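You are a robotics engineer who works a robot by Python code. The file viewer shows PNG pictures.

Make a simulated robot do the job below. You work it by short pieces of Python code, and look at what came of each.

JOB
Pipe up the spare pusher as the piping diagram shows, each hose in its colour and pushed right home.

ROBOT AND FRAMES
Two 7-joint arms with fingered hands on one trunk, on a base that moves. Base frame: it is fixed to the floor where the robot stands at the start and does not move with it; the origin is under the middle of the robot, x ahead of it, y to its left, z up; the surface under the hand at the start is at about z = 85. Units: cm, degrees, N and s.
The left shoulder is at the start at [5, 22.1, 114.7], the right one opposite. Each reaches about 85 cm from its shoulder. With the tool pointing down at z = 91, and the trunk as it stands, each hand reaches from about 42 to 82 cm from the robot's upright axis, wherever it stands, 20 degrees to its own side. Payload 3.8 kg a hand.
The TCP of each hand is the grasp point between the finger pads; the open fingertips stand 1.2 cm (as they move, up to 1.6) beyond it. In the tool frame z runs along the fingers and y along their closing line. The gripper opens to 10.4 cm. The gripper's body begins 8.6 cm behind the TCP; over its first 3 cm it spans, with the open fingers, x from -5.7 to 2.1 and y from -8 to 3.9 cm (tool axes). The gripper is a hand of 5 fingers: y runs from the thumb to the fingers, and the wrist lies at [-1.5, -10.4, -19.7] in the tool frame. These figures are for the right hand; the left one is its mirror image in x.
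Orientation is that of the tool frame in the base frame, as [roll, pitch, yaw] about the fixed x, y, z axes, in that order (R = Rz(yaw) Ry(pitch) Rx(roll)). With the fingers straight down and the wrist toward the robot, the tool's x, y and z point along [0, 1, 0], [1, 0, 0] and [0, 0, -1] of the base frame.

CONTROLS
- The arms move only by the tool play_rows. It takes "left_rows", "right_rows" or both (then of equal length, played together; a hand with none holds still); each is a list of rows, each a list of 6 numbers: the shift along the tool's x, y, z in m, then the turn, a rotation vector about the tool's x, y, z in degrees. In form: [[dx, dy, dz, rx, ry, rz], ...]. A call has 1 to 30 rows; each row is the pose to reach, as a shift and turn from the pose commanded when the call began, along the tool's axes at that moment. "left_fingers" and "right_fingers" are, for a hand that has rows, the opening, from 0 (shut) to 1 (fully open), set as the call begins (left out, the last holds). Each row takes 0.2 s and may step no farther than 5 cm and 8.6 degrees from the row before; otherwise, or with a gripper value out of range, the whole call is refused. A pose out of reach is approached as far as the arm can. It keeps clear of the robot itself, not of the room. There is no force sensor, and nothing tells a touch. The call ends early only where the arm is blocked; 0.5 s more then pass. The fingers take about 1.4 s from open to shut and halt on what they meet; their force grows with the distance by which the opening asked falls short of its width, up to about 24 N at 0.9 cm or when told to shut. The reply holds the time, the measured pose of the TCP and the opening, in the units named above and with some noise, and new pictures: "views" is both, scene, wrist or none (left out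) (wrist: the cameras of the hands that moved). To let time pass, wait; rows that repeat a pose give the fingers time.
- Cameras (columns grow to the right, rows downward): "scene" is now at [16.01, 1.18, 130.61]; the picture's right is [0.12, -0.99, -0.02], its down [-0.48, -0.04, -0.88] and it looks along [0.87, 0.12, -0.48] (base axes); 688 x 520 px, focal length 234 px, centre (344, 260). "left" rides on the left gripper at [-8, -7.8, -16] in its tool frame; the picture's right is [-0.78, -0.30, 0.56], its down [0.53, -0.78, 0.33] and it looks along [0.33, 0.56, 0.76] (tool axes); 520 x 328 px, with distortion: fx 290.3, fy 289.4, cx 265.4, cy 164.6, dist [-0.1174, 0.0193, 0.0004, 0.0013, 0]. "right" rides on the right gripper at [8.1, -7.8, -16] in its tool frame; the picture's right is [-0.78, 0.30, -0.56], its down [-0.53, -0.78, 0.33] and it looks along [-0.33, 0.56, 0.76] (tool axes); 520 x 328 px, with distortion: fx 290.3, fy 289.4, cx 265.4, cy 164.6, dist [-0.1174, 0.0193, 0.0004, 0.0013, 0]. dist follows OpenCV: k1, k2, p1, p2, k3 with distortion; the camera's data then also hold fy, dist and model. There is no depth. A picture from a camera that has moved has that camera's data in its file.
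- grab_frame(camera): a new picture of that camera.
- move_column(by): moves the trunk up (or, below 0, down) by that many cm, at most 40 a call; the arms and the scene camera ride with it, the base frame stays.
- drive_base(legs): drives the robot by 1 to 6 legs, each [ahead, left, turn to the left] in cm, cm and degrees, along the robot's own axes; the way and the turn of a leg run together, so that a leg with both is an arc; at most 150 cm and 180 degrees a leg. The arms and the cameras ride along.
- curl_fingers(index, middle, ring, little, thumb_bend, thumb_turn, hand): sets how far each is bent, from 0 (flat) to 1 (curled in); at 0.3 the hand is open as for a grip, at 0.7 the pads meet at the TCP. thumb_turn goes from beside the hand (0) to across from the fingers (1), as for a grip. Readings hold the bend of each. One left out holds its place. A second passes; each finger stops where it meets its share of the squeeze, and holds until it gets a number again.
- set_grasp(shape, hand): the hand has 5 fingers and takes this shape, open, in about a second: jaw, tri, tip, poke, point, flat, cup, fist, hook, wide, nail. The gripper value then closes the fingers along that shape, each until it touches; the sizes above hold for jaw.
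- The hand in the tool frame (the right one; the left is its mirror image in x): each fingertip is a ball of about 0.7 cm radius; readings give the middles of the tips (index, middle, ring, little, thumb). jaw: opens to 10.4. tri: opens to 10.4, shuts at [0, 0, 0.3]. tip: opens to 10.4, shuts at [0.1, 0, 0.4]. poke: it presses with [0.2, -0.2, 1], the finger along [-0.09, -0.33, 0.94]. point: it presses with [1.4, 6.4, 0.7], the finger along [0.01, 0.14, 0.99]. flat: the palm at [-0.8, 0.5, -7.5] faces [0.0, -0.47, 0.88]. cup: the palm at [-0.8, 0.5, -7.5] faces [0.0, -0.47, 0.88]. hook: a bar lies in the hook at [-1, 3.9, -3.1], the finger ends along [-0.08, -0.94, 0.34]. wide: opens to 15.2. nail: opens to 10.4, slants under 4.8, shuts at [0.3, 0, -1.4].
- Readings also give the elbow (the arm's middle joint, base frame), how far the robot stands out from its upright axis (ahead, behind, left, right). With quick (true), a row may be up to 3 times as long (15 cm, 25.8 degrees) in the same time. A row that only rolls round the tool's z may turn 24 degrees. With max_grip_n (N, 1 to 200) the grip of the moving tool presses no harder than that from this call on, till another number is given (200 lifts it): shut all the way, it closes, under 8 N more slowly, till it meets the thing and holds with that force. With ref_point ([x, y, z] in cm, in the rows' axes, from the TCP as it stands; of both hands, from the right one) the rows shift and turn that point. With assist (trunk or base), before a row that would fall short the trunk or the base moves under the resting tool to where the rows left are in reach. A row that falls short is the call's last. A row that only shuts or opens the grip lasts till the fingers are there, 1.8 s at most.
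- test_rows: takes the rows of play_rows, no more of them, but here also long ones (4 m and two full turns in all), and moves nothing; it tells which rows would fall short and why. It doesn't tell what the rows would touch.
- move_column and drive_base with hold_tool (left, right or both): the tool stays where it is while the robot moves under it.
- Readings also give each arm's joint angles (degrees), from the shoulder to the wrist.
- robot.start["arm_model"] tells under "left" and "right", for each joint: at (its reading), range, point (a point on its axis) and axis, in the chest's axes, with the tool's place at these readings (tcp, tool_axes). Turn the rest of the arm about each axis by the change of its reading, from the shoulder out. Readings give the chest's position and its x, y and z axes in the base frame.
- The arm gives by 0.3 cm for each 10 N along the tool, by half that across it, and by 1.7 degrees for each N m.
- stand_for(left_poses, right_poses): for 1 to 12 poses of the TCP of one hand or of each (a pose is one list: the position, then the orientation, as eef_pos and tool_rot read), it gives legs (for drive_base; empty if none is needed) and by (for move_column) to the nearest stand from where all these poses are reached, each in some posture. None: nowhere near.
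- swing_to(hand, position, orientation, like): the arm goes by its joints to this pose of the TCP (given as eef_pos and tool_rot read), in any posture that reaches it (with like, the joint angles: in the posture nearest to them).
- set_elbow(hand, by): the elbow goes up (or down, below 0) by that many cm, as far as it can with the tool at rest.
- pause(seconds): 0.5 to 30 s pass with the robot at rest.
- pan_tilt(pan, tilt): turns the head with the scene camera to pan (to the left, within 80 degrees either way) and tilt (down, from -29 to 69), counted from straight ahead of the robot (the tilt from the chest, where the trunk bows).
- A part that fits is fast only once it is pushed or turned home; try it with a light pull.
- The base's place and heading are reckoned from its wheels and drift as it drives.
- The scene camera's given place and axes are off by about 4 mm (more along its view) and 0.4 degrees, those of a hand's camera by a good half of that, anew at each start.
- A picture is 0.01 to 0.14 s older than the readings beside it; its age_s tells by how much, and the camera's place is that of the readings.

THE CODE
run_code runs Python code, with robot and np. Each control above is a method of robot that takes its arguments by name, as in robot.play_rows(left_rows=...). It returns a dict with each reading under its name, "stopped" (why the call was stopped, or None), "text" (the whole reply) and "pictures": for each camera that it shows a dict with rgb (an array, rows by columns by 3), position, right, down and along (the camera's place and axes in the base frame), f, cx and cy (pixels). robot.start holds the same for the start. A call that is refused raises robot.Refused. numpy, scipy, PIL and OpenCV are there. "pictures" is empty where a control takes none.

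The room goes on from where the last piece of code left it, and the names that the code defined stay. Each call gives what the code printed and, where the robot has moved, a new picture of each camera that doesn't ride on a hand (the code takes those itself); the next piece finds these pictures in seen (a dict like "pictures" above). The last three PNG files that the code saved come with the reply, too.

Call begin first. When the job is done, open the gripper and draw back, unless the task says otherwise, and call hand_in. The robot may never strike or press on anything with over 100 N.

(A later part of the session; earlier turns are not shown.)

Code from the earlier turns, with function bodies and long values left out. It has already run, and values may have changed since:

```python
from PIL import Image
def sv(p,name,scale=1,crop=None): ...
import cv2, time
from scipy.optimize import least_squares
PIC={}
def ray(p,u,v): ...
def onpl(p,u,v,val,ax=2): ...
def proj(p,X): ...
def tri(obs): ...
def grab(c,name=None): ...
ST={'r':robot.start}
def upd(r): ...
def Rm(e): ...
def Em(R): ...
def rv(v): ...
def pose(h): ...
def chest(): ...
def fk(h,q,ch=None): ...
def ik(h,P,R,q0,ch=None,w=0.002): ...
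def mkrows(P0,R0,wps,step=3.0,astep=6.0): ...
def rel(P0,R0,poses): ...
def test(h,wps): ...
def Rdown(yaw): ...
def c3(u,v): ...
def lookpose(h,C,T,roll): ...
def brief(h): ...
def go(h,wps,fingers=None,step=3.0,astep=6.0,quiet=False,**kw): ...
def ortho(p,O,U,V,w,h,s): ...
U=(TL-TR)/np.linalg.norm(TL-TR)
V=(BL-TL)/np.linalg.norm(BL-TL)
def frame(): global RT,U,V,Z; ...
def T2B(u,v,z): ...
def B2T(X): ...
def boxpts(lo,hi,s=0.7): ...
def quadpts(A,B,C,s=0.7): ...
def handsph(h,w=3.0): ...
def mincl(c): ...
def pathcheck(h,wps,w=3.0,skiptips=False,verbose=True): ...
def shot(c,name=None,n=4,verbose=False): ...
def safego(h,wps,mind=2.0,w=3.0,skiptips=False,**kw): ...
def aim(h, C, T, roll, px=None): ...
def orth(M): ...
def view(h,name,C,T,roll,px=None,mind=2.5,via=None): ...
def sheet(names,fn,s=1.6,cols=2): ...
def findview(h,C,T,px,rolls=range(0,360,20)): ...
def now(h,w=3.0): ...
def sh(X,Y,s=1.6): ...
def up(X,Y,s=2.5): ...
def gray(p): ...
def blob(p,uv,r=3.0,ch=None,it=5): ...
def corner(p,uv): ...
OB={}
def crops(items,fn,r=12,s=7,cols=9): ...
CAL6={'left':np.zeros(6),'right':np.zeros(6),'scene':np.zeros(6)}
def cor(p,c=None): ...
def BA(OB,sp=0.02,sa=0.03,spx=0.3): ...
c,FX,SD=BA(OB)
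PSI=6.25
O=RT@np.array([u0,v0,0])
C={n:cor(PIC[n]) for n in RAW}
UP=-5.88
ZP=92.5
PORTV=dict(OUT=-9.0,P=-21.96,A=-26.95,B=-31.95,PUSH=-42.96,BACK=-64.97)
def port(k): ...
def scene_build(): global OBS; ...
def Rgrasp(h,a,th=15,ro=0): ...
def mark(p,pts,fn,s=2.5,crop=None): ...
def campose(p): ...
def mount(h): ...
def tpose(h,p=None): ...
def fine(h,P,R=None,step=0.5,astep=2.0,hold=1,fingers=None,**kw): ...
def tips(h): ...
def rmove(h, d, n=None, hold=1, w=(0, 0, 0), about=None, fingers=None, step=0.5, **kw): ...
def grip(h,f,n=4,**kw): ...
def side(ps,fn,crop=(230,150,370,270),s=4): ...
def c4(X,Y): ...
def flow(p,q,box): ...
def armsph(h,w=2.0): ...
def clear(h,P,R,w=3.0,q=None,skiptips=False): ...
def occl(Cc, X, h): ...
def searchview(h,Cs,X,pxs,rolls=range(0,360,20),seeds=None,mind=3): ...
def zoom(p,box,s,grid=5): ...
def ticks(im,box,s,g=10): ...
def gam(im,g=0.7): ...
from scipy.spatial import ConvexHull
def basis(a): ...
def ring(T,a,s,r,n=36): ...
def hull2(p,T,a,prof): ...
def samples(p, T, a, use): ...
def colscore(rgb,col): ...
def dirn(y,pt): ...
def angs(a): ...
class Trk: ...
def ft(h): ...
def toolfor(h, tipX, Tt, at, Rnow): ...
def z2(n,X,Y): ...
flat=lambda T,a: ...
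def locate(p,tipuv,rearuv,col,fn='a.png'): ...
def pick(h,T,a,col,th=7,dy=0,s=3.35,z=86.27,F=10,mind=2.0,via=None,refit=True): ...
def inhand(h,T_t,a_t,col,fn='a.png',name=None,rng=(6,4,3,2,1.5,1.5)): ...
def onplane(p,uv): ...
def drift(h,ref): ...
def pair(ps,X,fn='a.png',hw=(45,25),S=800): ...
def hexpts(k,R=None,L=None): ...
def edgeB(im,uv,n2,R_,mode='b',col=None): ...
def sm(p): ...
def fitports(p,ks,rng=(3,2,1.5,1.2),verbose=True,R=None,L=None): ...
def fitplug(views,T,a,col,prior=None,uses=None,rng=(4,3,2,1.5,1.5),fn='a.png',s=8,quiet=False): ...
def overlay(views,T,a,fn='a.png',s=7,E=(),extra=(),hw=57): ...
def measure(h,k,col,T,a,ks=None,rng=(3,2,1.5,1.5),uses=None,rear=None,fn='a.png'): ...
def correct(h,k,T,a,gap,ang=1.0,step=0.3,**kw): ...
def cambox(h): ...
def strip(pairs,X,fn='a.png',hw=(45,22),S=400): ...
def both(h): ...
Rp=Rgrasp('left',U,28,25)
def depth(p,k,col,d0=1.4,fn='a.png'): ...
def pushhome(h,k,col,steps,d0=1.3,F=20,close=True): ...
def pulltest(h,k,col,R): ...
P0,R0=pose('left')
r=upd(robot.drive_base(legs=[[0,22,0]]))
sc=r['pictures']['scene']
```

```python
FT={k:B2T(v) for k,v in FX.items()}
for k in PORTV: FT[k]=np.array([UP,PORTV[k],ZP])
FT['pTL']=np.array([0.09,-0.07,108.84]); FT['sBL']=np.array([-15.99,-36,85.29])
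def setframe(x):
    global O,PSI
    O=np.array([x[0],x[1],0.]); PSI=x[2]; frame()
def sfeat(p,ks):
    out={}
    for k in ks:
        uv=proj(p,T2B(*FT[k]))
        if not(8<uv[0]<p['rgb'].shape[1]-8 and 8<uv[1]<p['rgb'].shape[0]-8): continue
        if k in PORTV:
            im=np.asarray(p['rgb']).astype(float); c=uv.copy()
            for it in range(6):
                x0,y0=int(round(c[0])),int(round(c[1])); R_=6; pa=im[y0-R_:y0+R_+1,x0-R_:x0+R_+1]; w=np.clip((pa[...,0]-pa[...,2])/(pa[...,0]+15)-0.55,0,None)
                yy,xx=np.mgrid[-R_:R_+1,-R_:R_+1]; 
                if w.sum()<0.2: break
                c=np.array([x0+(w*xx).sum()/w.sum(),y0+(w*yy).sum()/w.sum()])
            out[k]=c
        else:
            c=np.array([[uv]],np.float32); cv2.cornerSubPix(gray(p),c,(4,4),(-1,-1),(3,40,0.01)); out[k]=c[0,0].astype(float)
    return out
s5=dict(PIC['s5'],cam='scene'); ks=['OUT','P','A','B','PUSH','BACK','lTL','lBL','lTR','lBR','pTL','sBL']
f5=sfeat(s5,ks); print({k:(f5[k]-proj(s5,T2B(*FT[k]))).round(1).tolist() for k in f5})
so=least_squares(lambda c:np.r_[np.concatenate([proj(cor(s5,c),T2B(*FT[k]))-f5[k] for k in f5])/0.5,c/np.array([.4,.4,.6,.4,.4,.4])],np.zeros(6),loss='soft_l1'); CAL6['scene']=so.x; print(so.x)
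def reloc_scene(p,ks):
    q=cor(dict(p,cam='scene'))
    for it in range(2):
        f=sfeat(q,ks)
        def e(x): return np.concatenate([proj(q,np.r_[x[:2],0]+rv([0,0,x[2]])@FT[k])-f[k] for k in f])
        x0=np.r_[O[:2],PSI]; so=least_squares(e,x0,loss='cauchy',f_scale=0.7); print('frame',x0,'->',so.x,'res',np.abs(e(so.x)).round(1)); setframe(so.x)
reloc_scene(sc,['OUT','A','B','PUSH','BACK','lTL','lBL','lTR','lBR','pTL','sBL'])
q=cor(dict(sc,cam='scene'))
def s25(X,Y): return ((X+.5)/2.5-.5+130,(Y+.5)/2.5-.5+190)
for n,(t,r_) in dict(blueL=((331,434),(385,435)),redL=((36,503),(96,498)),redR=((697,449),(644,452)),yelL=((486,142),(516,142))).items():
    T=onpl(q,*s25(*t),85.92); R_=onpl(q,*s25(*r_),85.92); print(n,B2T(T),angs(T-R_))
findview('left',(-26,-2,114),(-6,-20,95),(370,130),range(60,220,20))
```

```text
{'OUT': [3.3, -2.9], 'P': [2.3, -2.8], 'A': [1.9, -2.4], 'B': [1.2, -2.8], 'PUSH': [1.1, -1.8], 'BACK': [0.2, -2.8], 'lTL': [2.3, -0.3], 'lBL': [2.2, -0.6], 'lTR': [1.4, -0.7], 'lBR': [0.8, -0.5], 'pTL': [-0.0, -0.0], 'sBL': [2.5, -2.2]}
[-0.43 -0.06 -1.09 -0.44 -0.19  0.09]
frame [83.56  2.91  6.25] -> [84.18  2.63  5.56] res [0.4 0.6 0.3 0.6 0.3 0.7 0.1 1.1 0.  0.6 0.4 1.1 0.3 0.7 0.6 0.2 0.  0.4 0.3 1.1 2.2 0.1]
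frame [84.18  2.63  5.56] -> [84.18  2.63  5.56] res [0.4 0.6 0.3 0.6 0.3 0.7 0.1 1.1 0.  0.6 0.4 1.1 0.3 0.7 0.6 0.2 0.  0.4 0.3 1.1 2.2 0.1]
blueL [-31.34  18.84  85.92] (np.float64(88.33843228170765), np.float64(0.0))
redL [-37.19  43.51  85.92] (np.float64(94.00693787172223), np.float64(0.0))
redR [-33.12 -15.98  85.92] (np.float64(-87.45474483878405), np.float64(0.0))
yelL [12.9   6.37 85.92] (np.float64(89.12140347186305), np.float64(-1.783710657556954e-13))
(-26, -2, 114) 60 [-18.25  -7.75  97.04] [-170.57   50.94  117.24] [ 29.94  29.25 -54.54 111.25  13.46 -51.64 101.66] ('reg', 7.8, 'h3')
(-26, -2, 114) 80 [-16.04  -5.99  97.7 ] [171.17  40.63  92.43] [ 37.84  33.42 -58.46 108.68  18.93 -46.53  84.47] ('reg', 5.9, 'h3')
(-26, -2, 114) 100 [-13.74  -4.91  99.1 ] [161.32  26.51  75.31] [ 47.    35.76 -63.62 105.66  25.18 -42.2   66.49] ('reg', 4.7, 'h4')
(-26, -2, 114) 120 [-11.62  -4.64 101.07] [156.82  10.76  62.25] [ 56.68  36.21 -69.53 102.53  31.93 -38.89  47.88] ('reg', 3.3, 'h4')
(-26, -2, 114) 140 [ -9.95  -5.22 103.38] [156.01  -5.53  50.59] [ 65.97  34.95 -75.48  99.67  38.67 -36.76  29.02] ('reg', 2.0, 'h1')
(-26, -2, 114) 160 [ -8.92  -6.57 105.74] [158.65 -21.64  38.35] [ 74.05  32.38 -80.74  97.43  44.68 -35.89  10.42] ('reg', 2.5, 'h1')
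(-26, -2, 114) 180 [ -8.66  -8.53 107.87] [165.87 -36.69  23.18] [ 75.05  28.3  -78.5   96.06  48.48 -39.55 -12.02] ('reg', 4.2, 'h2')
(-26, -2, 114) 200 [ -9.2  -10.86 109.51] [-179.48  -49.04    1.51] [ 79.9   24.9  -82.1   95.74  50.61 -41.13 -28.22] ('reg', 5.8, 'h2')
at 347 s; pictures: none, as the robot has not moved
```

```python
def hfeat(p,ks):
    out={}
    for k in ks:
        X=T2B(*FT[k]); uv=proj(p,X)
        if (X-p['position'])@p['along']<5 or not(10<uv[0]<510 and 10<uv[1]<318): continue
        if k in PORTV:
            try: q=fitports(p,[k],rng=(6,4,3,2,1.5),verbose=False)
            except Exception as e: continue
            out[k]=proj(q,X)
        else: out[k]=corner(p,uv)
    return out
def reloc_hand(items,apply=True):
    ps=[cor(p) for p,ks in items]; fs=[hfeat(p,ks) for p,(_,ks) in zip(ps,items)]
    def e(x,raw=False):
        r=[]
        for i,(p,f) in enumerate(zip(ps,fs)):
            q=cor(p,x[3+6*i:9+6*i]); r+=[(proj(q,np.r_[x[:2],0]+rv([0,0,x[2]])@FT[k])-f[k])/0.3 for k in f]
        r=np.concatenate(r)
        return r*0.3 if raw else np.r_[r,x[3:]/np.tile([.06,.06,.06,.06,.06,.06],len(ps))]
    x0=np.r_[O[:2],PSI,np.zeros(6*len(ps))]; so=least_squares(e,x0,loss='soft_l1')
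    print('frame',x0[:3],'->',so.x[:3],'res',np.abs(e(so.x,True)).round(1),[list(f) for f in fs])
    if apply: setframe(so.x[:3])
    crops([(p,uv,k) for p,f in zip(ps,fs) for k,uv in f.items()],'b.png')
pa=view('left','M1',(-30,-4,112),(-6,-22,95),100,(380,130))
pb=view('left','M2',(-28,-14,120),(-6,-28,97),130,(380,130))
sheet(['M1','M2'],'a.png')
reloc_hand([(pa,['OUT','A','B','PUSH','lTL','lBL','pTL']),(pb,['A','B','PUSH','lTL','lBL','lTR','lBR','pTL'])])
```

```text
path: worst clearance ('reg', 6.4, 'h4', 14) ik err 0.01 q end [ 45.41  36.43 -69.52 111.48   2.43 -45.09  83.74]
left pos [69.23, -4.75, 98.91] rot [153.6, 24.0, 76.1] w 2.02 q [46.2, 36.4, -70.1, 111.3, 2.8, -45.3, 84.1] elb [35.8, 34.11, 109.97] t 351.0
path: worst clearance ('reg', 6.0, 'h1', 0) ik err 0.01 q end [ 65.85  18.65 -73.26 101.68  23.7  -66.29  65.67]
left pos [70.94, -11.7, 105.9] rot [162.1, 8.9, 74.2] w 2.02 q [65.8, 18.7, -73.3, 102.1, 23.4, -66.7, 65.9] elb [44.17, 26.13, 115.36] t 352.8
frame [84.18  2.63  5.56] -> [83.76  2.53  6.51] res [0.5 2.3 0.2 0.  0.  0.2 0.6 0.1 0.9 0.1 0.  0.2 0.1 0.1 0.  0.1 0.3 0.2 0.3 0.3 0.6 0.2 0.3 1.1] [['OUT', 'A', 'B', 'PUSH', 'lBL', 'pTL'], ['A', 'B', 'PUSH', 'lTL', 'lBL', 'pTL']]
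at 353 s; pictures: scene, a.png, b.png
```

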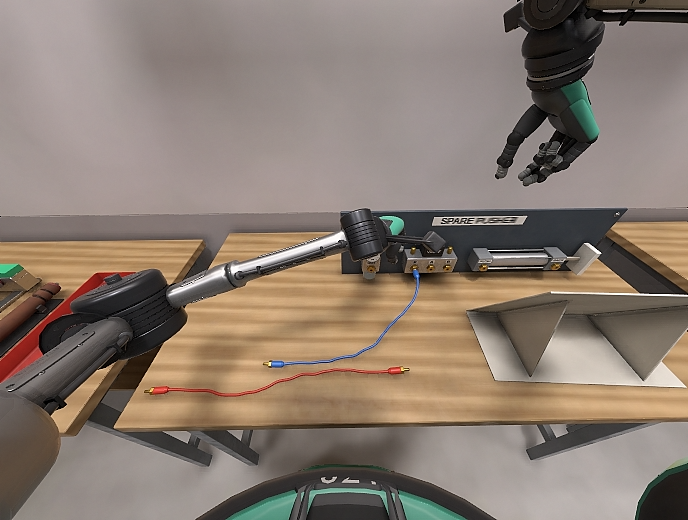

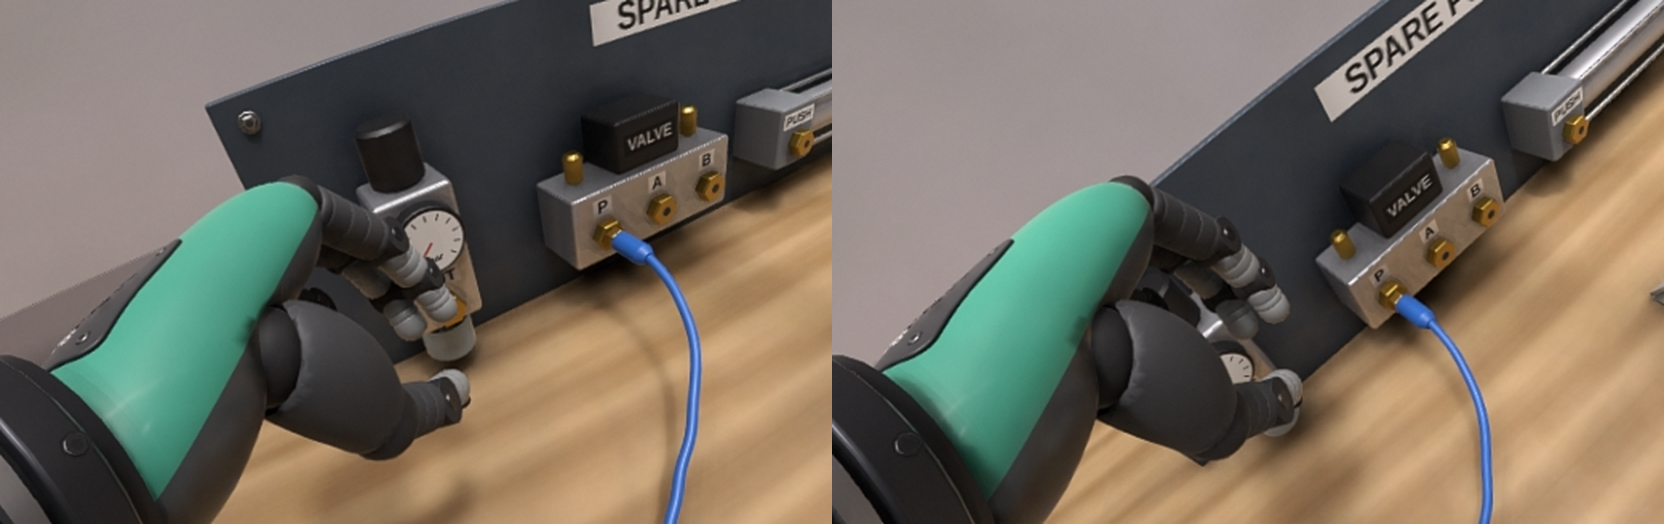

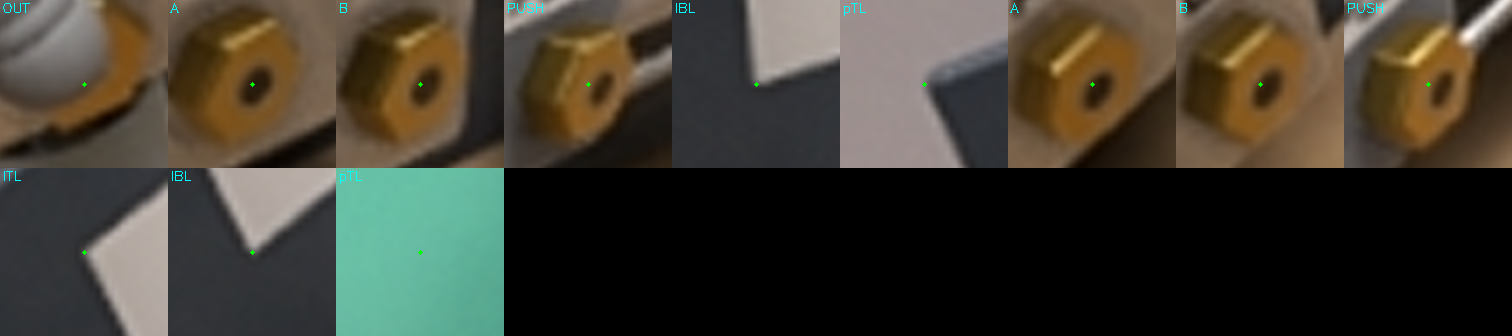

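```python
cur=np.r_[O[:2],PSI]; setframe([83.56,2.91,6.25])
items=[]
for n in('L1','L2','L3','L4','L5','L7'):
    for k in PORTV:
        if (n,k) in OB:
            q=dict(C[n]); d=OB[n,k]-proj(q,port(k)); q['cx']+=d[0]; q['cy']+=d[1]; items.append((n,k,q))
W=[]
for n,k,q in items[:12]:
    c=proj(q,port(k)); b=(c[0]-16,c[1]-16,c[0]+16,c[1]+16); S=12.5; im=gam(zoom(q,b,S),.8); uv=proj(q,hexpts(k)); P=lambda uv:np.round((np.asarray(uv)-b[:2])*S).astype(np.int32)
    cv2.polylines(im,[P(uv[ConvexHull(uv).vertices]),P(uv[:6])],True,(0,255,255),1); W.append(cv2.resize(im,(400,400)))
    f=fitports(q,[k],verbose=False); du=proj(q,port(k)+0.1*U)-c; print(n,k,np.array([f['cx']-q['cx'],f['cy']-q['cy']]),'per mm u',du)
Image.fromarray(np.concatenate([np.concatenate(W[i:i+4],1) for i in(0,4,8)])).save('a.png')
setframe(cur)
def hfeat(p,ks):
    out={}
    for k in ks:
        X=T2B(*FT[k]); uv=proj(p,X)
        if (X-p['position'])@p['along']<5 or not(10<uv[0]<510 and 10<uv[1]<318): continue
        if k in PORTV:
            q=fitports(p,[k],rng=(6,4,3,2,1.5),verbose=False); out[k]=blob(p,proj(q,X),3.2)
        else: out[k]=corner(p,uv)
    return out
reloc_hand([(pa,['A','B','PUSH','lTL','lBL','pTL']),(pb,['A','B','PUSH','lTL','lBL'])])
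```

```text
L1 A [-0.72  0.02] per mm u [-0.65 -0.07]
L1 B [-0.81 -0.3 ] per mm u [-0.68  0.03]
L2 OUT [-0.38 -0.85] per mm u [ 0.03 -0.44]
L2 P [-0.37 -0.07] per mm u [-0.29 -0.41]
L2 A [-0.62 -0.22] per mm u [-0.43 -0.4 ]
L2 B [-0.86 -0.46] per mm u [-0.55 -0.38]
L3 OUT [-0.09 -0.76] per mm u [-0.34 -0.27]
L3 P [-0.82 -0.04] per mm u [-0.6  -0.13]
L3 A [-0.53 -0.11] per mm u [-0.65 -0.09]
L3 B [-0.91  0.08] per mm u [-0.69 -0.05]
L4 OUT [-0.42 -0.96] per mm u [-0.23 -0.63]
L4 P [-0.62 -1.02] per mm u [-0.4  -0.58]
frame [83.76  2.53  6.51] -> [83.73  2.56  6.19] res [0.1 0.1 0.1 0.1 0.1 0.1 0.2 0.1 0.1 0.1 0.  0.1 0.1 0.1 0.  0.1 0.1 0.  0.1 0.1] [['A', 'B', 'PUSH', 'lBL', 'pTL'], ['A', 'B', 'PUSH', 'lTL', 'lBL']]
at 353 s; pictures: a.png, b.png
```

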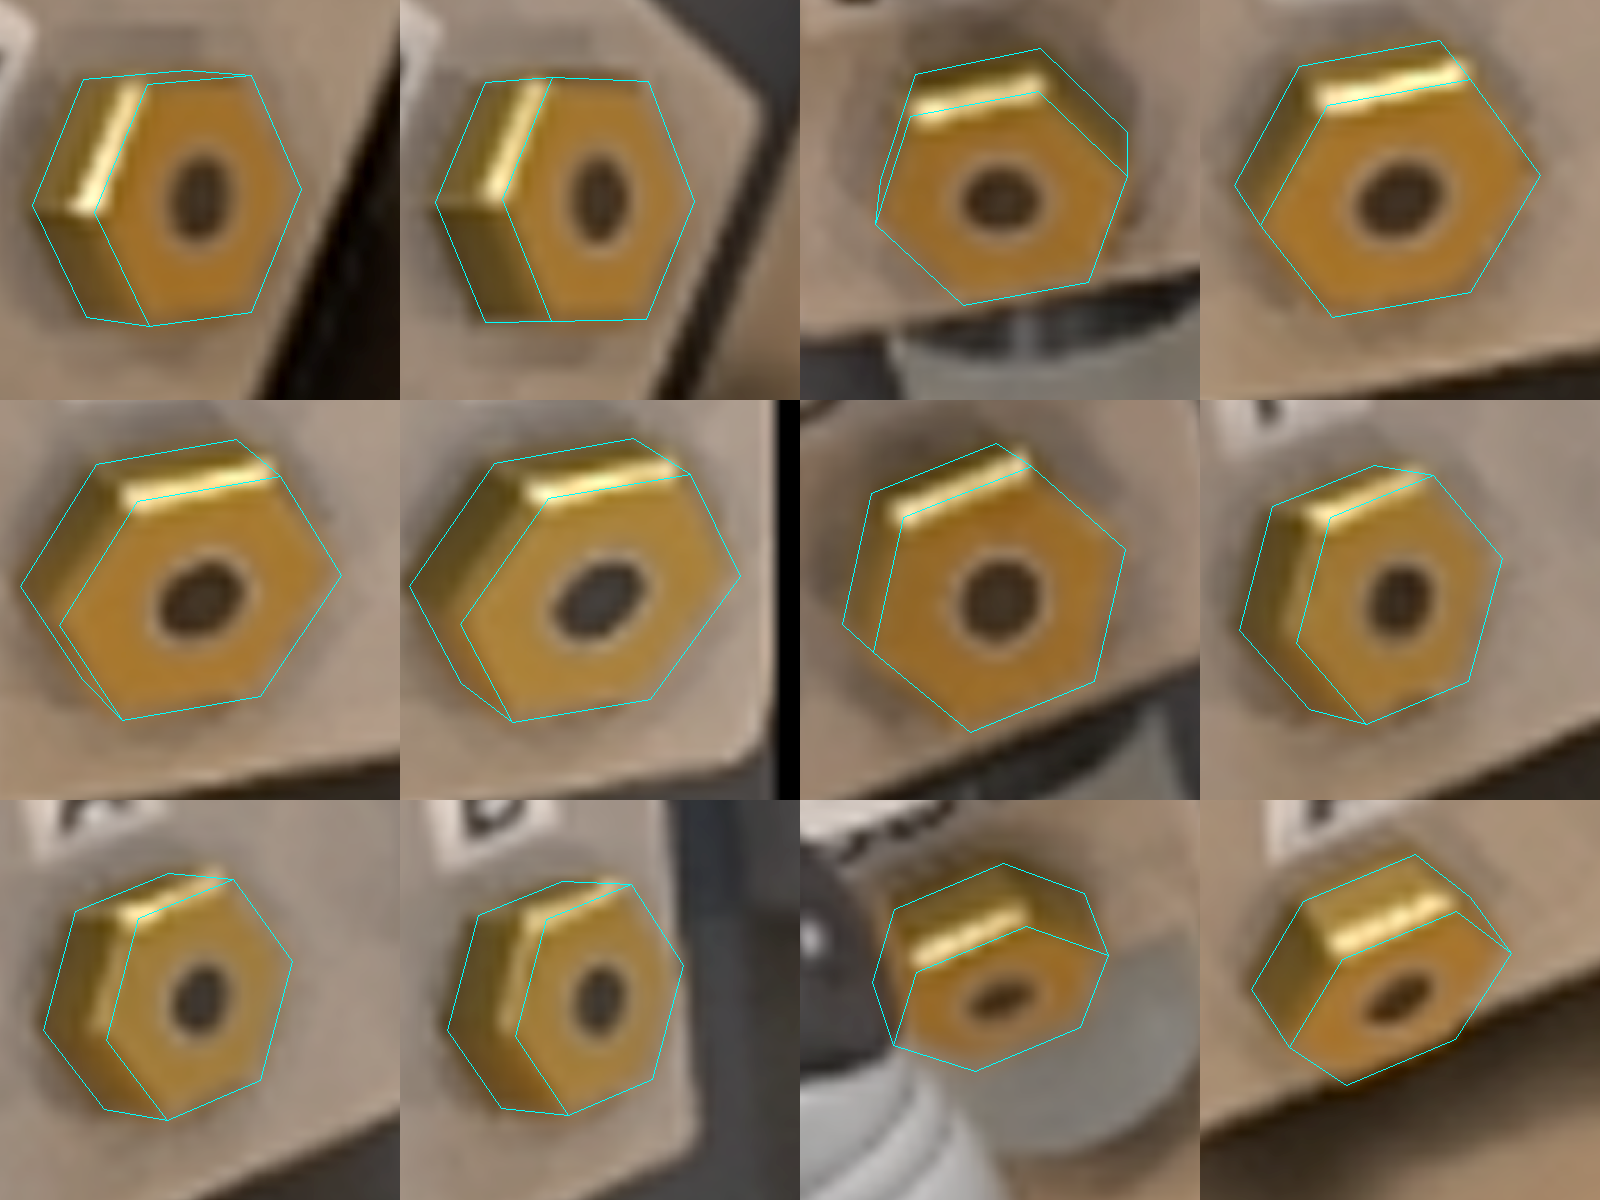

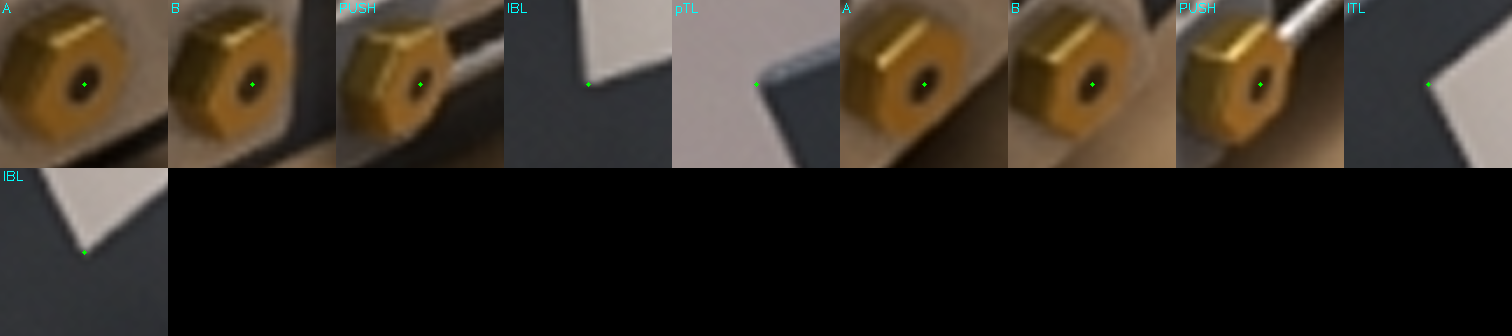

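```python
def hexpts(k,R=None,L=None):
    t=np.radians(np.arange(6)*60); F=port(k)+1.15*(np.cos(t)[:,None]*V+np.sin(t)[:,None]*Z)
    return np.r_[F+0.06*U,F+0.98*U]
P0,R0=pose('left'); LPARK=(T2B(-14,42,120),Rdown(10))
r=safego('left',[(P0+[-3,6,8],R0),LPARK],mind=3)
upd(robot.set_grasp(shape='tri',hand='right')); 
T=onpl(q,*s25(331,434),85.92) if False else T2B(-31.4,18.8,85.92); a=dirn(88,0)
Rg=Rgrasp('right',a,7,0); Pg=T-3.35*a
P0,R0=pose('right')
r=safego('right',[(T2B(-22,0,112),Rgrasp('right',dirn(45,0),7,0)),(Pg+[0,0,9],Rg)],mind=3,fingers=0.28); now('right')
upd(robot.pause(seconds=0.5))
p=shot('right','g',1); sv(p,'a.png',2); print(proj(cor(p),T),proj(cor(p),T-5.1*a))
```

```text
path: worst clearance ('reg', 7.6, 'h1', 0) ik err 0.01 q end [ 71.97  78.05 -46.86  97.51  75.19 -79.35  21.08]
left pos [65.4, 42.79, 119.98] rot [179.9, 0.3, 99.8] w 2.02 q [70.8, 77.7, -45.4, 97.0, 75.2, -79.4, 20.6] elb [24.99, 46.1, 126.42] t 357.6
path: worst clearance ('table', 8.5, 'h1', 20) ik err 0.0 q end [ 106.91  -12.22 -120.72  104.48 -122.12   68.58  -46.88]
right pos [50.61, 14.52, 94.98] rot [-179.9, -6.8, 94.1] w 2.79 q [90.6, -4.5, -110.8, 104.6, -133.7, 81.7, -57.2] elb [50.99, -19.2, 125.87] t 364.4
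  now [-31.64  15.46  94.98] {'panel': (29.6, 'h13'), 'reg': (27.4, 'h13'), 'valve': (32.8, 'fa0'), 'cyl': (40.5, 'fa0'), 'stand': (15.6, 'fa0'), 'table': (8.5, 'h1'), 'wall': (49.4, 'h5'), 'arm': (23.2, '22-24')}
[187.81 227.6 ] [236.52 251.22]
at 365 s; pictures: scene, a.png
```

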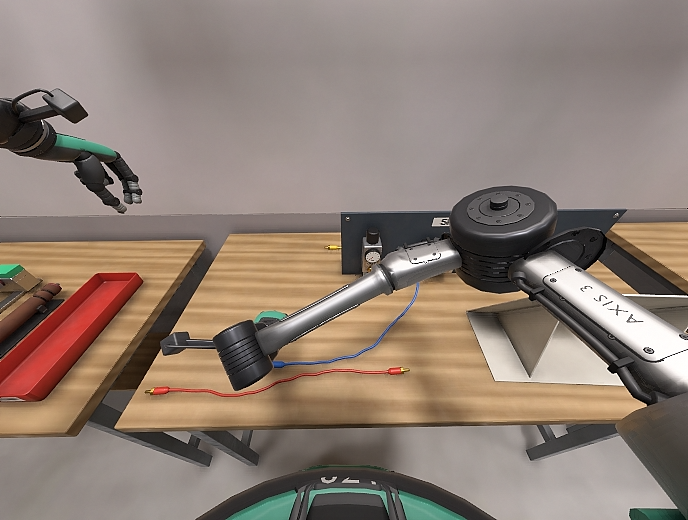

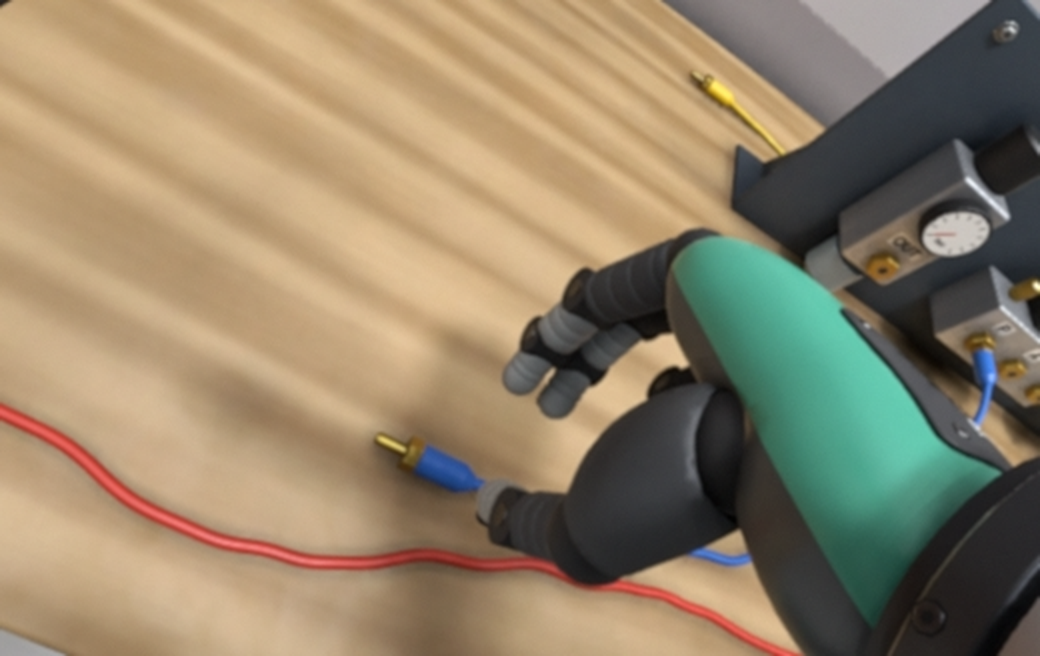

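```python
T,a=locate(PIC['g'],(187.5,218.5),(240,242.5),'blue',fn=None)
out=pick('right',T,a,'blue',7,0,z=86.22)
if out:
    Tt,at,tk=out; Tt,at=inhand('right',Tt,at,'blue')
```

```text
plug tip [-30.58  19.23  85.92] yaw,pitch [88.49  0.05] n [61] sd [0.03 0.02 0.06 0.55 0.57]
path: worst clearance ('table', 4.1, 'h7', 2) ik err 0.0 q end [  84.53   -6.99 -117.34   96.93 -139.81   75.72  -55.7 ]
right pos [51.39, 15.16, 88.64] rot [180.0, -7.0, 94.6] w 2.79 q [75.6, -3.3, -110.1, 96.8, -146.9, 81.3, -63.2] elb [49.54, -19.81, 118.27] t 365.8
  now [-30.79  16.02  88.64] {'panel': (28.9, 'h13'), 'reg': (27.0, 'h13'), 'valve': (29.4, 'fa0'), 'cyl': (36.8, 'fa0'), 'stand': (11.5, 'fa0'), 'table': (2.2, 'h1'), 'wall': (48.6, 'h5'), 'arm': (26.0, '22-24')}
to [-30.67  15.88  87.82] meas-target [ 0.13 -0.04  0.01] [ 0.05 -0.17 -0.09] [-0.07 -0.04 -0.05] w 2.79
plug tip [-30.58  19.36  85.93] yaw,pitch [88.6   0.02] n [55] sd [0.03 0.02 0.06 0.47 0.57]
to [-30.72  15.96  87.02] meas-target [-0.04 -0.19  0.08] [ 0.02 -0.03 -0.02] [-0.04 -0.01 -0.09] w 2.79
to [-30.72  15.96  86.52] meas-target [ 0.07 -0.12 -0.03] [ 0.06 -0.05 -0.14] [-0.09  0.05 -0.09] w 2.79
to [-30.72  15.96  86.22] meas-target [0.07 0.08 0.25] [ 0.22 -0.04  0.16] [-0.01 -0.07 -0.2 ] w 2.82
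grip 1.13 [0.66, 0.65, 1.0, 1.0, 0.66, 1.0] [[0.92, 1.29, 0.39], [-0.78, 1.34, 0.41], [0.11, -1.23, 0.35]]
to [-30.69  15.97  86.76] meas-target [ 0.04 -0.18 -0.06] [ 0.03 -0.05 -0.17] [-0.08 -0.02 -0.08] w 1.11
to [-30.67  15.92  87.74] meas-target [0.01 0.17 0.01] [-0.02  0.19  0.1 ] [ 0.06 -0.06 -0.14] w 1.11
plug tip [-30.62  19.47  87.39] yaw,pitch [90.74 -1.39] n [48] sd [0.08 0.04 0.17 2.33 4.77]
in hand tip [ 3.31 -0.05  0.77] axis [ 0.99 -0.04  0.15] lean 8.4 skew -2.4 s 3.24 tips [[0.92, 1.29, 0.39], [-0.78, 1.34, 0.41], [0.11, -1.23, 0.35]]
at 373 s; pictures: scene, b.png, c.png, a.png
```

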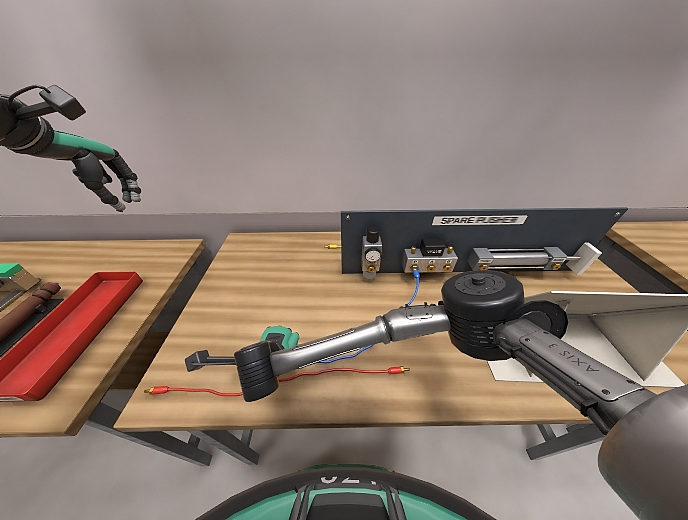

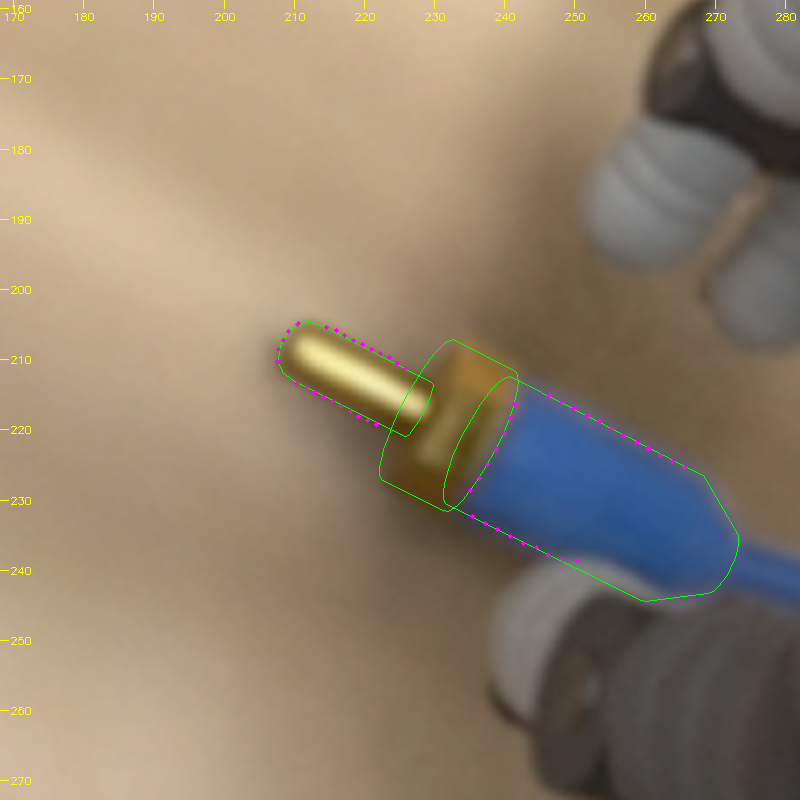

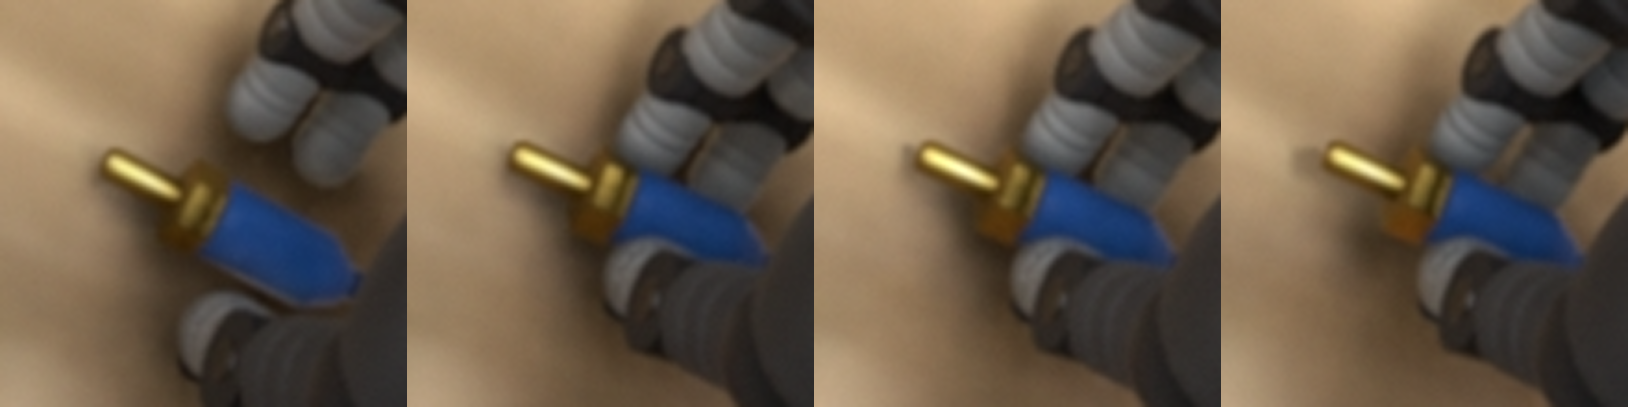

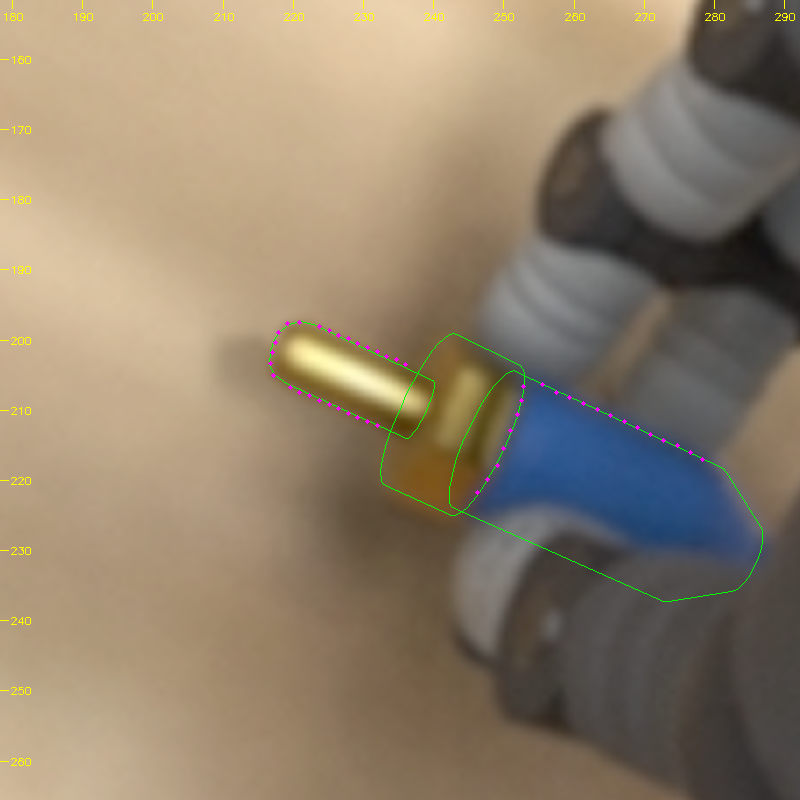

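```python
ref=shot('right',n=1)
P0,R0=tpose('right')
Ri=Rgrasp('right',U,7,20)
Pi=port('OUT')-2.0*U-Ri@Tt
wps=[(P0+[0,0,1.5],R0),(T2B(-24,9,90.5),Rgrasp('right',dirn(60,0),7,5)),(T2B(-18,-1,92),Rgrasp('right',dirn(25,0),7,13)),(Pi-2*U,Ri),(Pi,Ri)]
print(pathcheck('right',wps,1.4)); test('right',wps)
q=np.array(ST['r']['right_joint angles'])
for P,R in mkrows(P0,R0,wps,6,15):
    q,e,ea=ik('right',P,R,q,w=0.01); c=clear('right',P,R,1.4,q,True); print(B2T(P),q,B2T(fk('right',q)[2][3]),c['stand'],c['reg'],c['panel'])
```

```text
path: worst clearance ('stand', 2.3, 'fa0', 13) ik err 0.01 q end [  66.24   19.13  -73.69   74.84 -130.62   99.88  -37.09]
(('stand', 2.3, 'fa0', 13), np.float64(0.0076000772745830275), array([  66.24,   19.13,  -73.69,   74.84, -130.62,   99.88,  -37.09]))
every row is in reach
right fingertips at the last pose, as now bent (base frame): [[74.8, -8.9, 91.9], [73.1, -9.1, 91.7], [70.6, -10.0, 98.6], [69.4, -10.2, 98.9], [73.7, -6.7, 92.8]]
[-30.66  16.09  89.25] [  69.69   -1.17 -104.61   97.24 -151.96   84.77  -68.53] [-37.07 -19.43 115.62] (10.2, 'fa0') (26.9, 'h13') (28.9, 'h13')
[-27.33  12.54  89.87] [  69.09    2.2  -100.26   95.59 -148.48   89.97  -63.16] [-37.   -21.11 115.48] (8.7, 'fa0') (22.7, 'h13') (24.9, 'h6')
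[-24.    9.   90.5] [  68.59    4.83  -95.59   92.23 -144.66   94.42  -58.3 ] [-36.99 -22.42 115.44] (7.5, 'fa0') (18.5, 'h6') (20.5, 'h5')
[-22.     5.67  91.  ] [  67.79    8.48  -91.62   91.52 -141.99   97.28  -53.11] [-37.14 -24.27 115.27] (5.9, 'fa0') (14.8, 'h5') (17.8, 'h5')
[-20.     2.33  91.5 ] [  67.06   11.7   -87.47   89.84 -139.06   99.68  -48.25] [-37.36 -25.91 115.17] (4.7, 'fa0') (11.2, 'h5') (16.0, 'h5')
[-18.  -1.  92.] [  66.46   14.42  -83.22   87.14 -135.97  101.66  -43.69] [-37.58 -27.31 115.18] (3.8, 'fa0') (8.5, 'h5') (11.9, 'h22')
[-15.63  -5.09  92.41] [  65.55   18.54  -78.49   84.82 -133.27  101.78  -38.66] [-38.08 -29.41 115.16] (2.8, 'fa0') (6.9, 'h5') (7.3, 'h22')
[-13.26  -9.17  92.82] [  64.92   21.72  -73.81   80.96 -130.39  101.51  -34.11] [-38.53 -31.03 115.28] (2.3, 'fa0') (5.4, 'h22') (4.4, 'h22')
[-11.26  -9.17  92.82] [  66.33   19.15  -73.82   74.84 -130.5    99.82  -37.04] [-37.91 -29.77 115.76] (2.7, 'fa0') (3.6, 'h9') (2.6, 'h22')
at 373 s; pictures: scene
```

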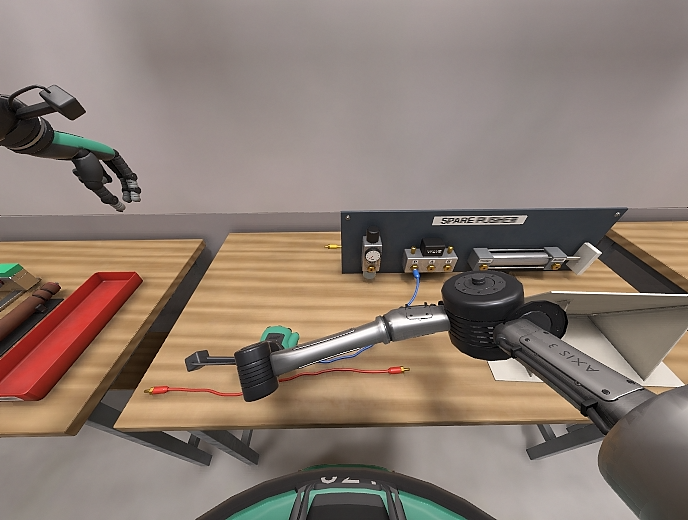

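```python
r=upd(robot.set_elbow(hand='right',by=9)); brief('right'); drift('right',ref)
grip('right',0,4,max_grip_n=13); drift('right',ref)
r=safego('right',wps[:3],step=1.2,astep=3,mind=3,w=1.4,skiptips=True) if False else None
worst,we,q=pathcheck('right',wps[1:4],1.4,True)
if ST['r']['right_gripper_width']>0.5:
    r=go('right',wps[:3],step=1.2,astep=3); now('right'); drift('right',ref)
```

```text
right pos [51.44, 15.3, 87.85] rot [-180.0, -7.2, 95.3] w 1.02 q [86.9, -9.5, -120.9, 95.6, -138.2, 72.4, -52.9] elb [50.01, -17.07, 123.84] t 374.4
drift px [-0.05  0.44] w 1.02 [[0.83, 1.26, 0.32], [-0.79, 1.27, 0.48], [0.11, -1.23, 0.35]]
grip 0.92 [0.66, 0.65, 1.0, 1.0, 0.67, 1.0] [[0.9, 1.11, 0.34], [-0.79, 1.27, 0.48], [0.11, -1.23, 0.35]]
drift px [-0.58  0.22] w 0.92 [[0.9, 1.11, 0.34], [-0.79, 1.27, 0.48], [0.11, -1.23, 0.35]]
path: worst clearance ('table', 3.9, 'h7', 0) ik err 0.0 q end [  85.45   22.28 -102.5    81.02 -107.43   86.37  -25.63]
right pos [65.95, -0.69, 91.83] rot [-167.1, -6.6, 29.5] w 0.96 q [77.9, 14.7, -96.8, 87.5, -123.4, 94.2, -37.0] elb [51.07, -28.45, 120.06] t 380.5
  now [-18.03  -1.31  91.83] {'panel': (11.8, 'h22'), 'reg': (8.3, 'h5'), 'valve': (16.4, 'h5'), 'cyl': (33.7, 'fa0'), 'stand': (5.2, 'fa0'), 'table': (4.9, 'h1'), 'wall': (33.8, 'h22'), 'arm': (29.9, '21-22')}
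drift px [-0.57  0.78] w 0.96 [[0.9, 1.11, 0.34], [-0.79, 1.27, 0.48], [0.11, -1.23, 0.35]]
at 381 s; pictures: scene
```

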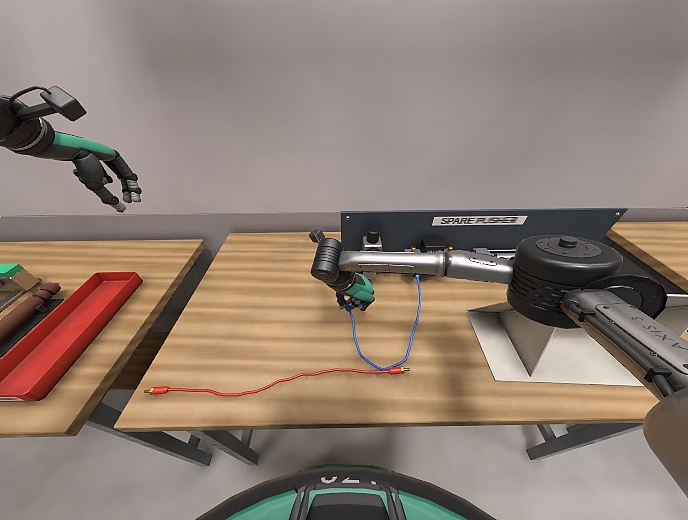

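```python
r=upd(robot.set_elbow(hand='right',by=5))
r=safego('right',wps[3:],step=1.0,astep=3,mind=2,w=1.4,skiptips=True); now('right'); drift('right',ref)
def searchview(h,Cs,X,pxs,rolls=range(0,360,20),mind=3,top=8):
    o='left' if h=='right' else 'right'; res=[]; q0=ST['r'][h+'_joint angles']
    for Cc in Cs:
      oc=occl(T2B(*Cc),X,o)
      for px in pxs:
        for roll in rolls:
            P,R=aim(h,T2B(*Cc),X,roll,px); m=mincl(clear(h,P,R,2))
            if m[1]<mind: continue
            q,e,ea=ik(h,P,R,q0)
            if e+ea>0.5: continue
            m=mincl(clear(h,P,R,2,q))
            if m[1]>=mind: res.append((Cc,px,roll,round(oc,1),B2T(P),Em(R),q,m))
    res.sort(key=lambda x:-x[-1][1])
    for x in res[:top]: print(x[0],x[1],x[2],x[3],x[4],x[6],x[7])
    return res
res=searchview('left',[(-12,18,102),(-12,22,100),(-14,20,106)],port('OUT')-1.5*U,[(400,130),(440,200)],range(0,360,30),top=12)
```

```text
path: worst clearance ('panel', 2.6, 'h22', 4) ik err 0.01 q end [  88.75   18.84 -107.27   74.81 -102.62   82.79  -28.49]
right pos [73.57, -7.61, 92.87] rot [-160.0, -6.9, 3.5] w 0.92 q [88.5, 18.9, -107.0, 75.1, -103.2, 83.0, -27.9] elb [51.9, -30.77, 124.62] t 388.3
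  now [-11.2   -9.01  92.87] {'panel': (2.7, 'h22'), 'reg': (3.6, 'h9'), 'valve': (6.7, 'h5'), 'cyl': (26.1, 'h5'), 'stand': (7.9, 'fa0'), 'table': (5.7, 'h1'), 'wall': (24.7, 'h22'), 'arm': (36.2, '21-22')}
drift px [-1.31  0.83] w 0.92 [[0.9, 1.11, 0.34], [-0.79, 1.27, 0.48], [0.11, -1.23, 0.35]]
(-12, 22, 100) (440, 200) 210 2.4 [-18.62   3.66  99.11] [ 50.6   48.7  -65.24  88.83 127.12 -62.77 141.61] ('arm', 9.2, '2-19')
(-14, 20, 106) (400, 130) 270 2.4 [-19.63   2.29 100.03] [ 44.45  54.16 -62.19 103.77 109.11 -44.48 125.64] ('arm', 8.0, '2-19')
(-14, 20, 106) (440, 200) 240 2.4 [-19.8    2.18 100.54] [ 53.55  50.85 -64.88 101.74 107.97 -59.61 159.84] ('arm', 7.5, '2-19')
(-12, 22, 100) (400, 130) 240 2.4 [-18.51   3.66  98.57] [ 37.93  48.97 -56.73  90.65 128.24 -51.83 107.61] ('table', 7.3, 'h14')
(-12, 22, 100) (400, 130) 210 2.4 [-15.86   3.06 102.68] [ 41.79  46.52 -53.7   89.27 130.97 -57.52 140.38] ('arm', 6.9, '1-19')
(-14, 20, 106) (400, 130) 60 2.4 [-3.69  8.87 93.73] [ 47.44  19.47 -28.1   43.6  105.03 -61.77 -57.86] ('table', 6.8, 'h2')
(-14, 20, 106) (440, 200) 30 2.4 [-3.84  9.19 93.32] [ 36.12  23.73 -27.21  57.16 109.47 -45.59 -31.51] ('table', 6.7, 'h2')
(-12, 22, 100) (440, 200) 180 2.4 [-15.71   3.11 103.2 ] [ 57.08  43.17 -66.4   78.12 140.66 -71.69 164.43] ('arm', 6.6, '1-20')
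(-14, 20, 106) (440, 200) 270 2.4 [-19.83   4.31  95.96] [ 42.15  52.37 -58.61 104.21  90.76 -54.08 136.28] ('table', 6.6, 'h5')
(-12, 18, 102) (440, 200) 240 2.4 [-18.95   0.74  96.12] [ 46.7   45.45 -62.76  94.37 105.18 -56.31 139.27] ('table', 6.3, 'h5')
(-12, 22, 100) (400, 130) 150 2.4 [ -6.66   3.89 104.93] [ 77.56  38.48 -97.32  63.58   0.03  61.33  -5.15] ('panel', 6.3, 'h2')
(-12, 22, 100) (440, 200) 120 2.4 [ -6.17   4.08 105.07] [  55.66   10.78  -16.63   32.81  113.43  -95.84 -143.63] ('panel', 6.0, 'h2')
at 388 s; pictures: scene
```

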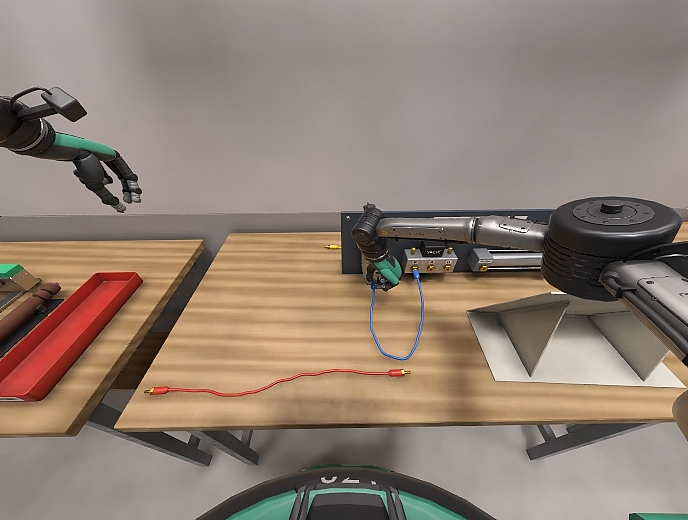

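```python
P,R=aim('left',T2B(-14,19,105),port('OUT')-1.5*U,55,(400,130))
r=safego('left',[(P+[-3,8,8],R),(P,R)],mind=4,w=2); now('left',2)
upd(robot.pause(seconds=0.5))
P1,R1=tpose('right'); T,a=P1+R1@Tt,R1@at
T,a,qh,qo=measure('right','OUT','blue',T,a,rng=(4,3,2,1.5,1.5)); sv(PIC['go'],'b.png',2)
```

```text
path: worst clearance ('table', 5.5, 'h2', 15) ik err 0.02 q end [ 49.98  23.14 -43.73  42.91 121.27 -55.06 -57.96]
left pos [79.06, 10.07, 92.63] rot [149.5, 31.6, 42.0] w 2.02 q [50.4, 23.6, -44.9, 43.0, 122.2, -54.6, -57.9] elb [40.34, 29.03, 110.74] t 392.1
  now [-3.83  7.97 92.63] {'panel': (6.4, 'h0'), 'reg': (12.3, 'h0'), 'valve': (25.3, 'h0'), 'cyl': (46.6, 'h0'), 'stand': (44.2, 'h0'), 'table': (5.7, 'h2'), 'wall': (20.1, 'h13'), 'arm': (13.9, '0-7')}
Traceback (most recent call last):
  File "code73", line 6, in <module>
    T,a,qh,qo=measure('right','OUT','blue',T,a,rng=(4,3,2,1.5,1.5)); sv(PIC['go'],'b.png',2)
              ~~~~~~~^^^^^^^^^^^^^^^^^^^^^^^^^^^^^^^^^^^^^^^^^^^^^^
  File "code55", line 6, in measure
    qh=fitports(cor(ph),[k]); qo=fitports(cor(po),ks or [k])
  File "code54", line 35, in fitports
    so=least_squares(lambda x:np.r_[A@x-b,x[2]*1.0],np.r_[d,0],loss='cauchy',f_scale=0.3); d=so.x[:2]
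  File "code54", line 35, in <lambda>
    so=least_squares(lambda x:np.r_[A@x-b,x[2]*1.0],np.r_[d,0],loss='cauchy',f_scale=0.3); d=so.x[:2]
                                    ~^~
ValueError: matmul: Input operand 1 has a mismatch in its core dimension 0, with gufunc signature (n?,k),(k,m?)->(n?,m?) (size 3 is different from 0)
at 393 s; pictures: scene
```

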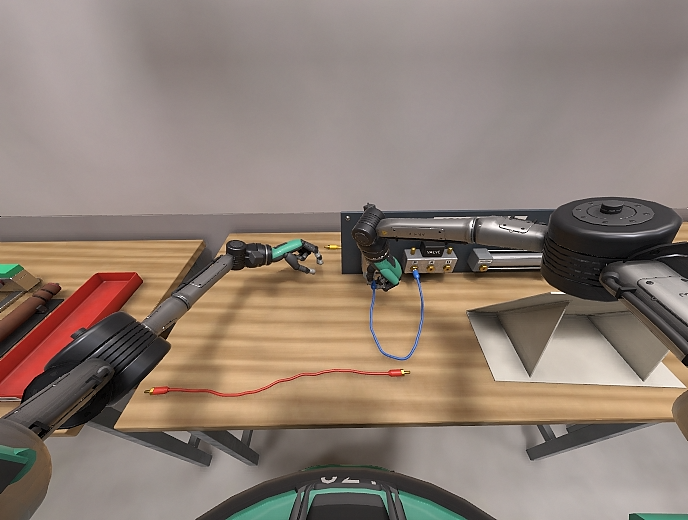

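```python
sheet(['gh','go'],'a.png'); qh=cor(PIC['gh']); qo=cor(PIC['go']); qh['ks']=['OUT']; qo['ks']=['OUT']; overlay([qh,qo],T,a,'b.png')
```

```text
at 393 s; pictures: a.png, b.png
```

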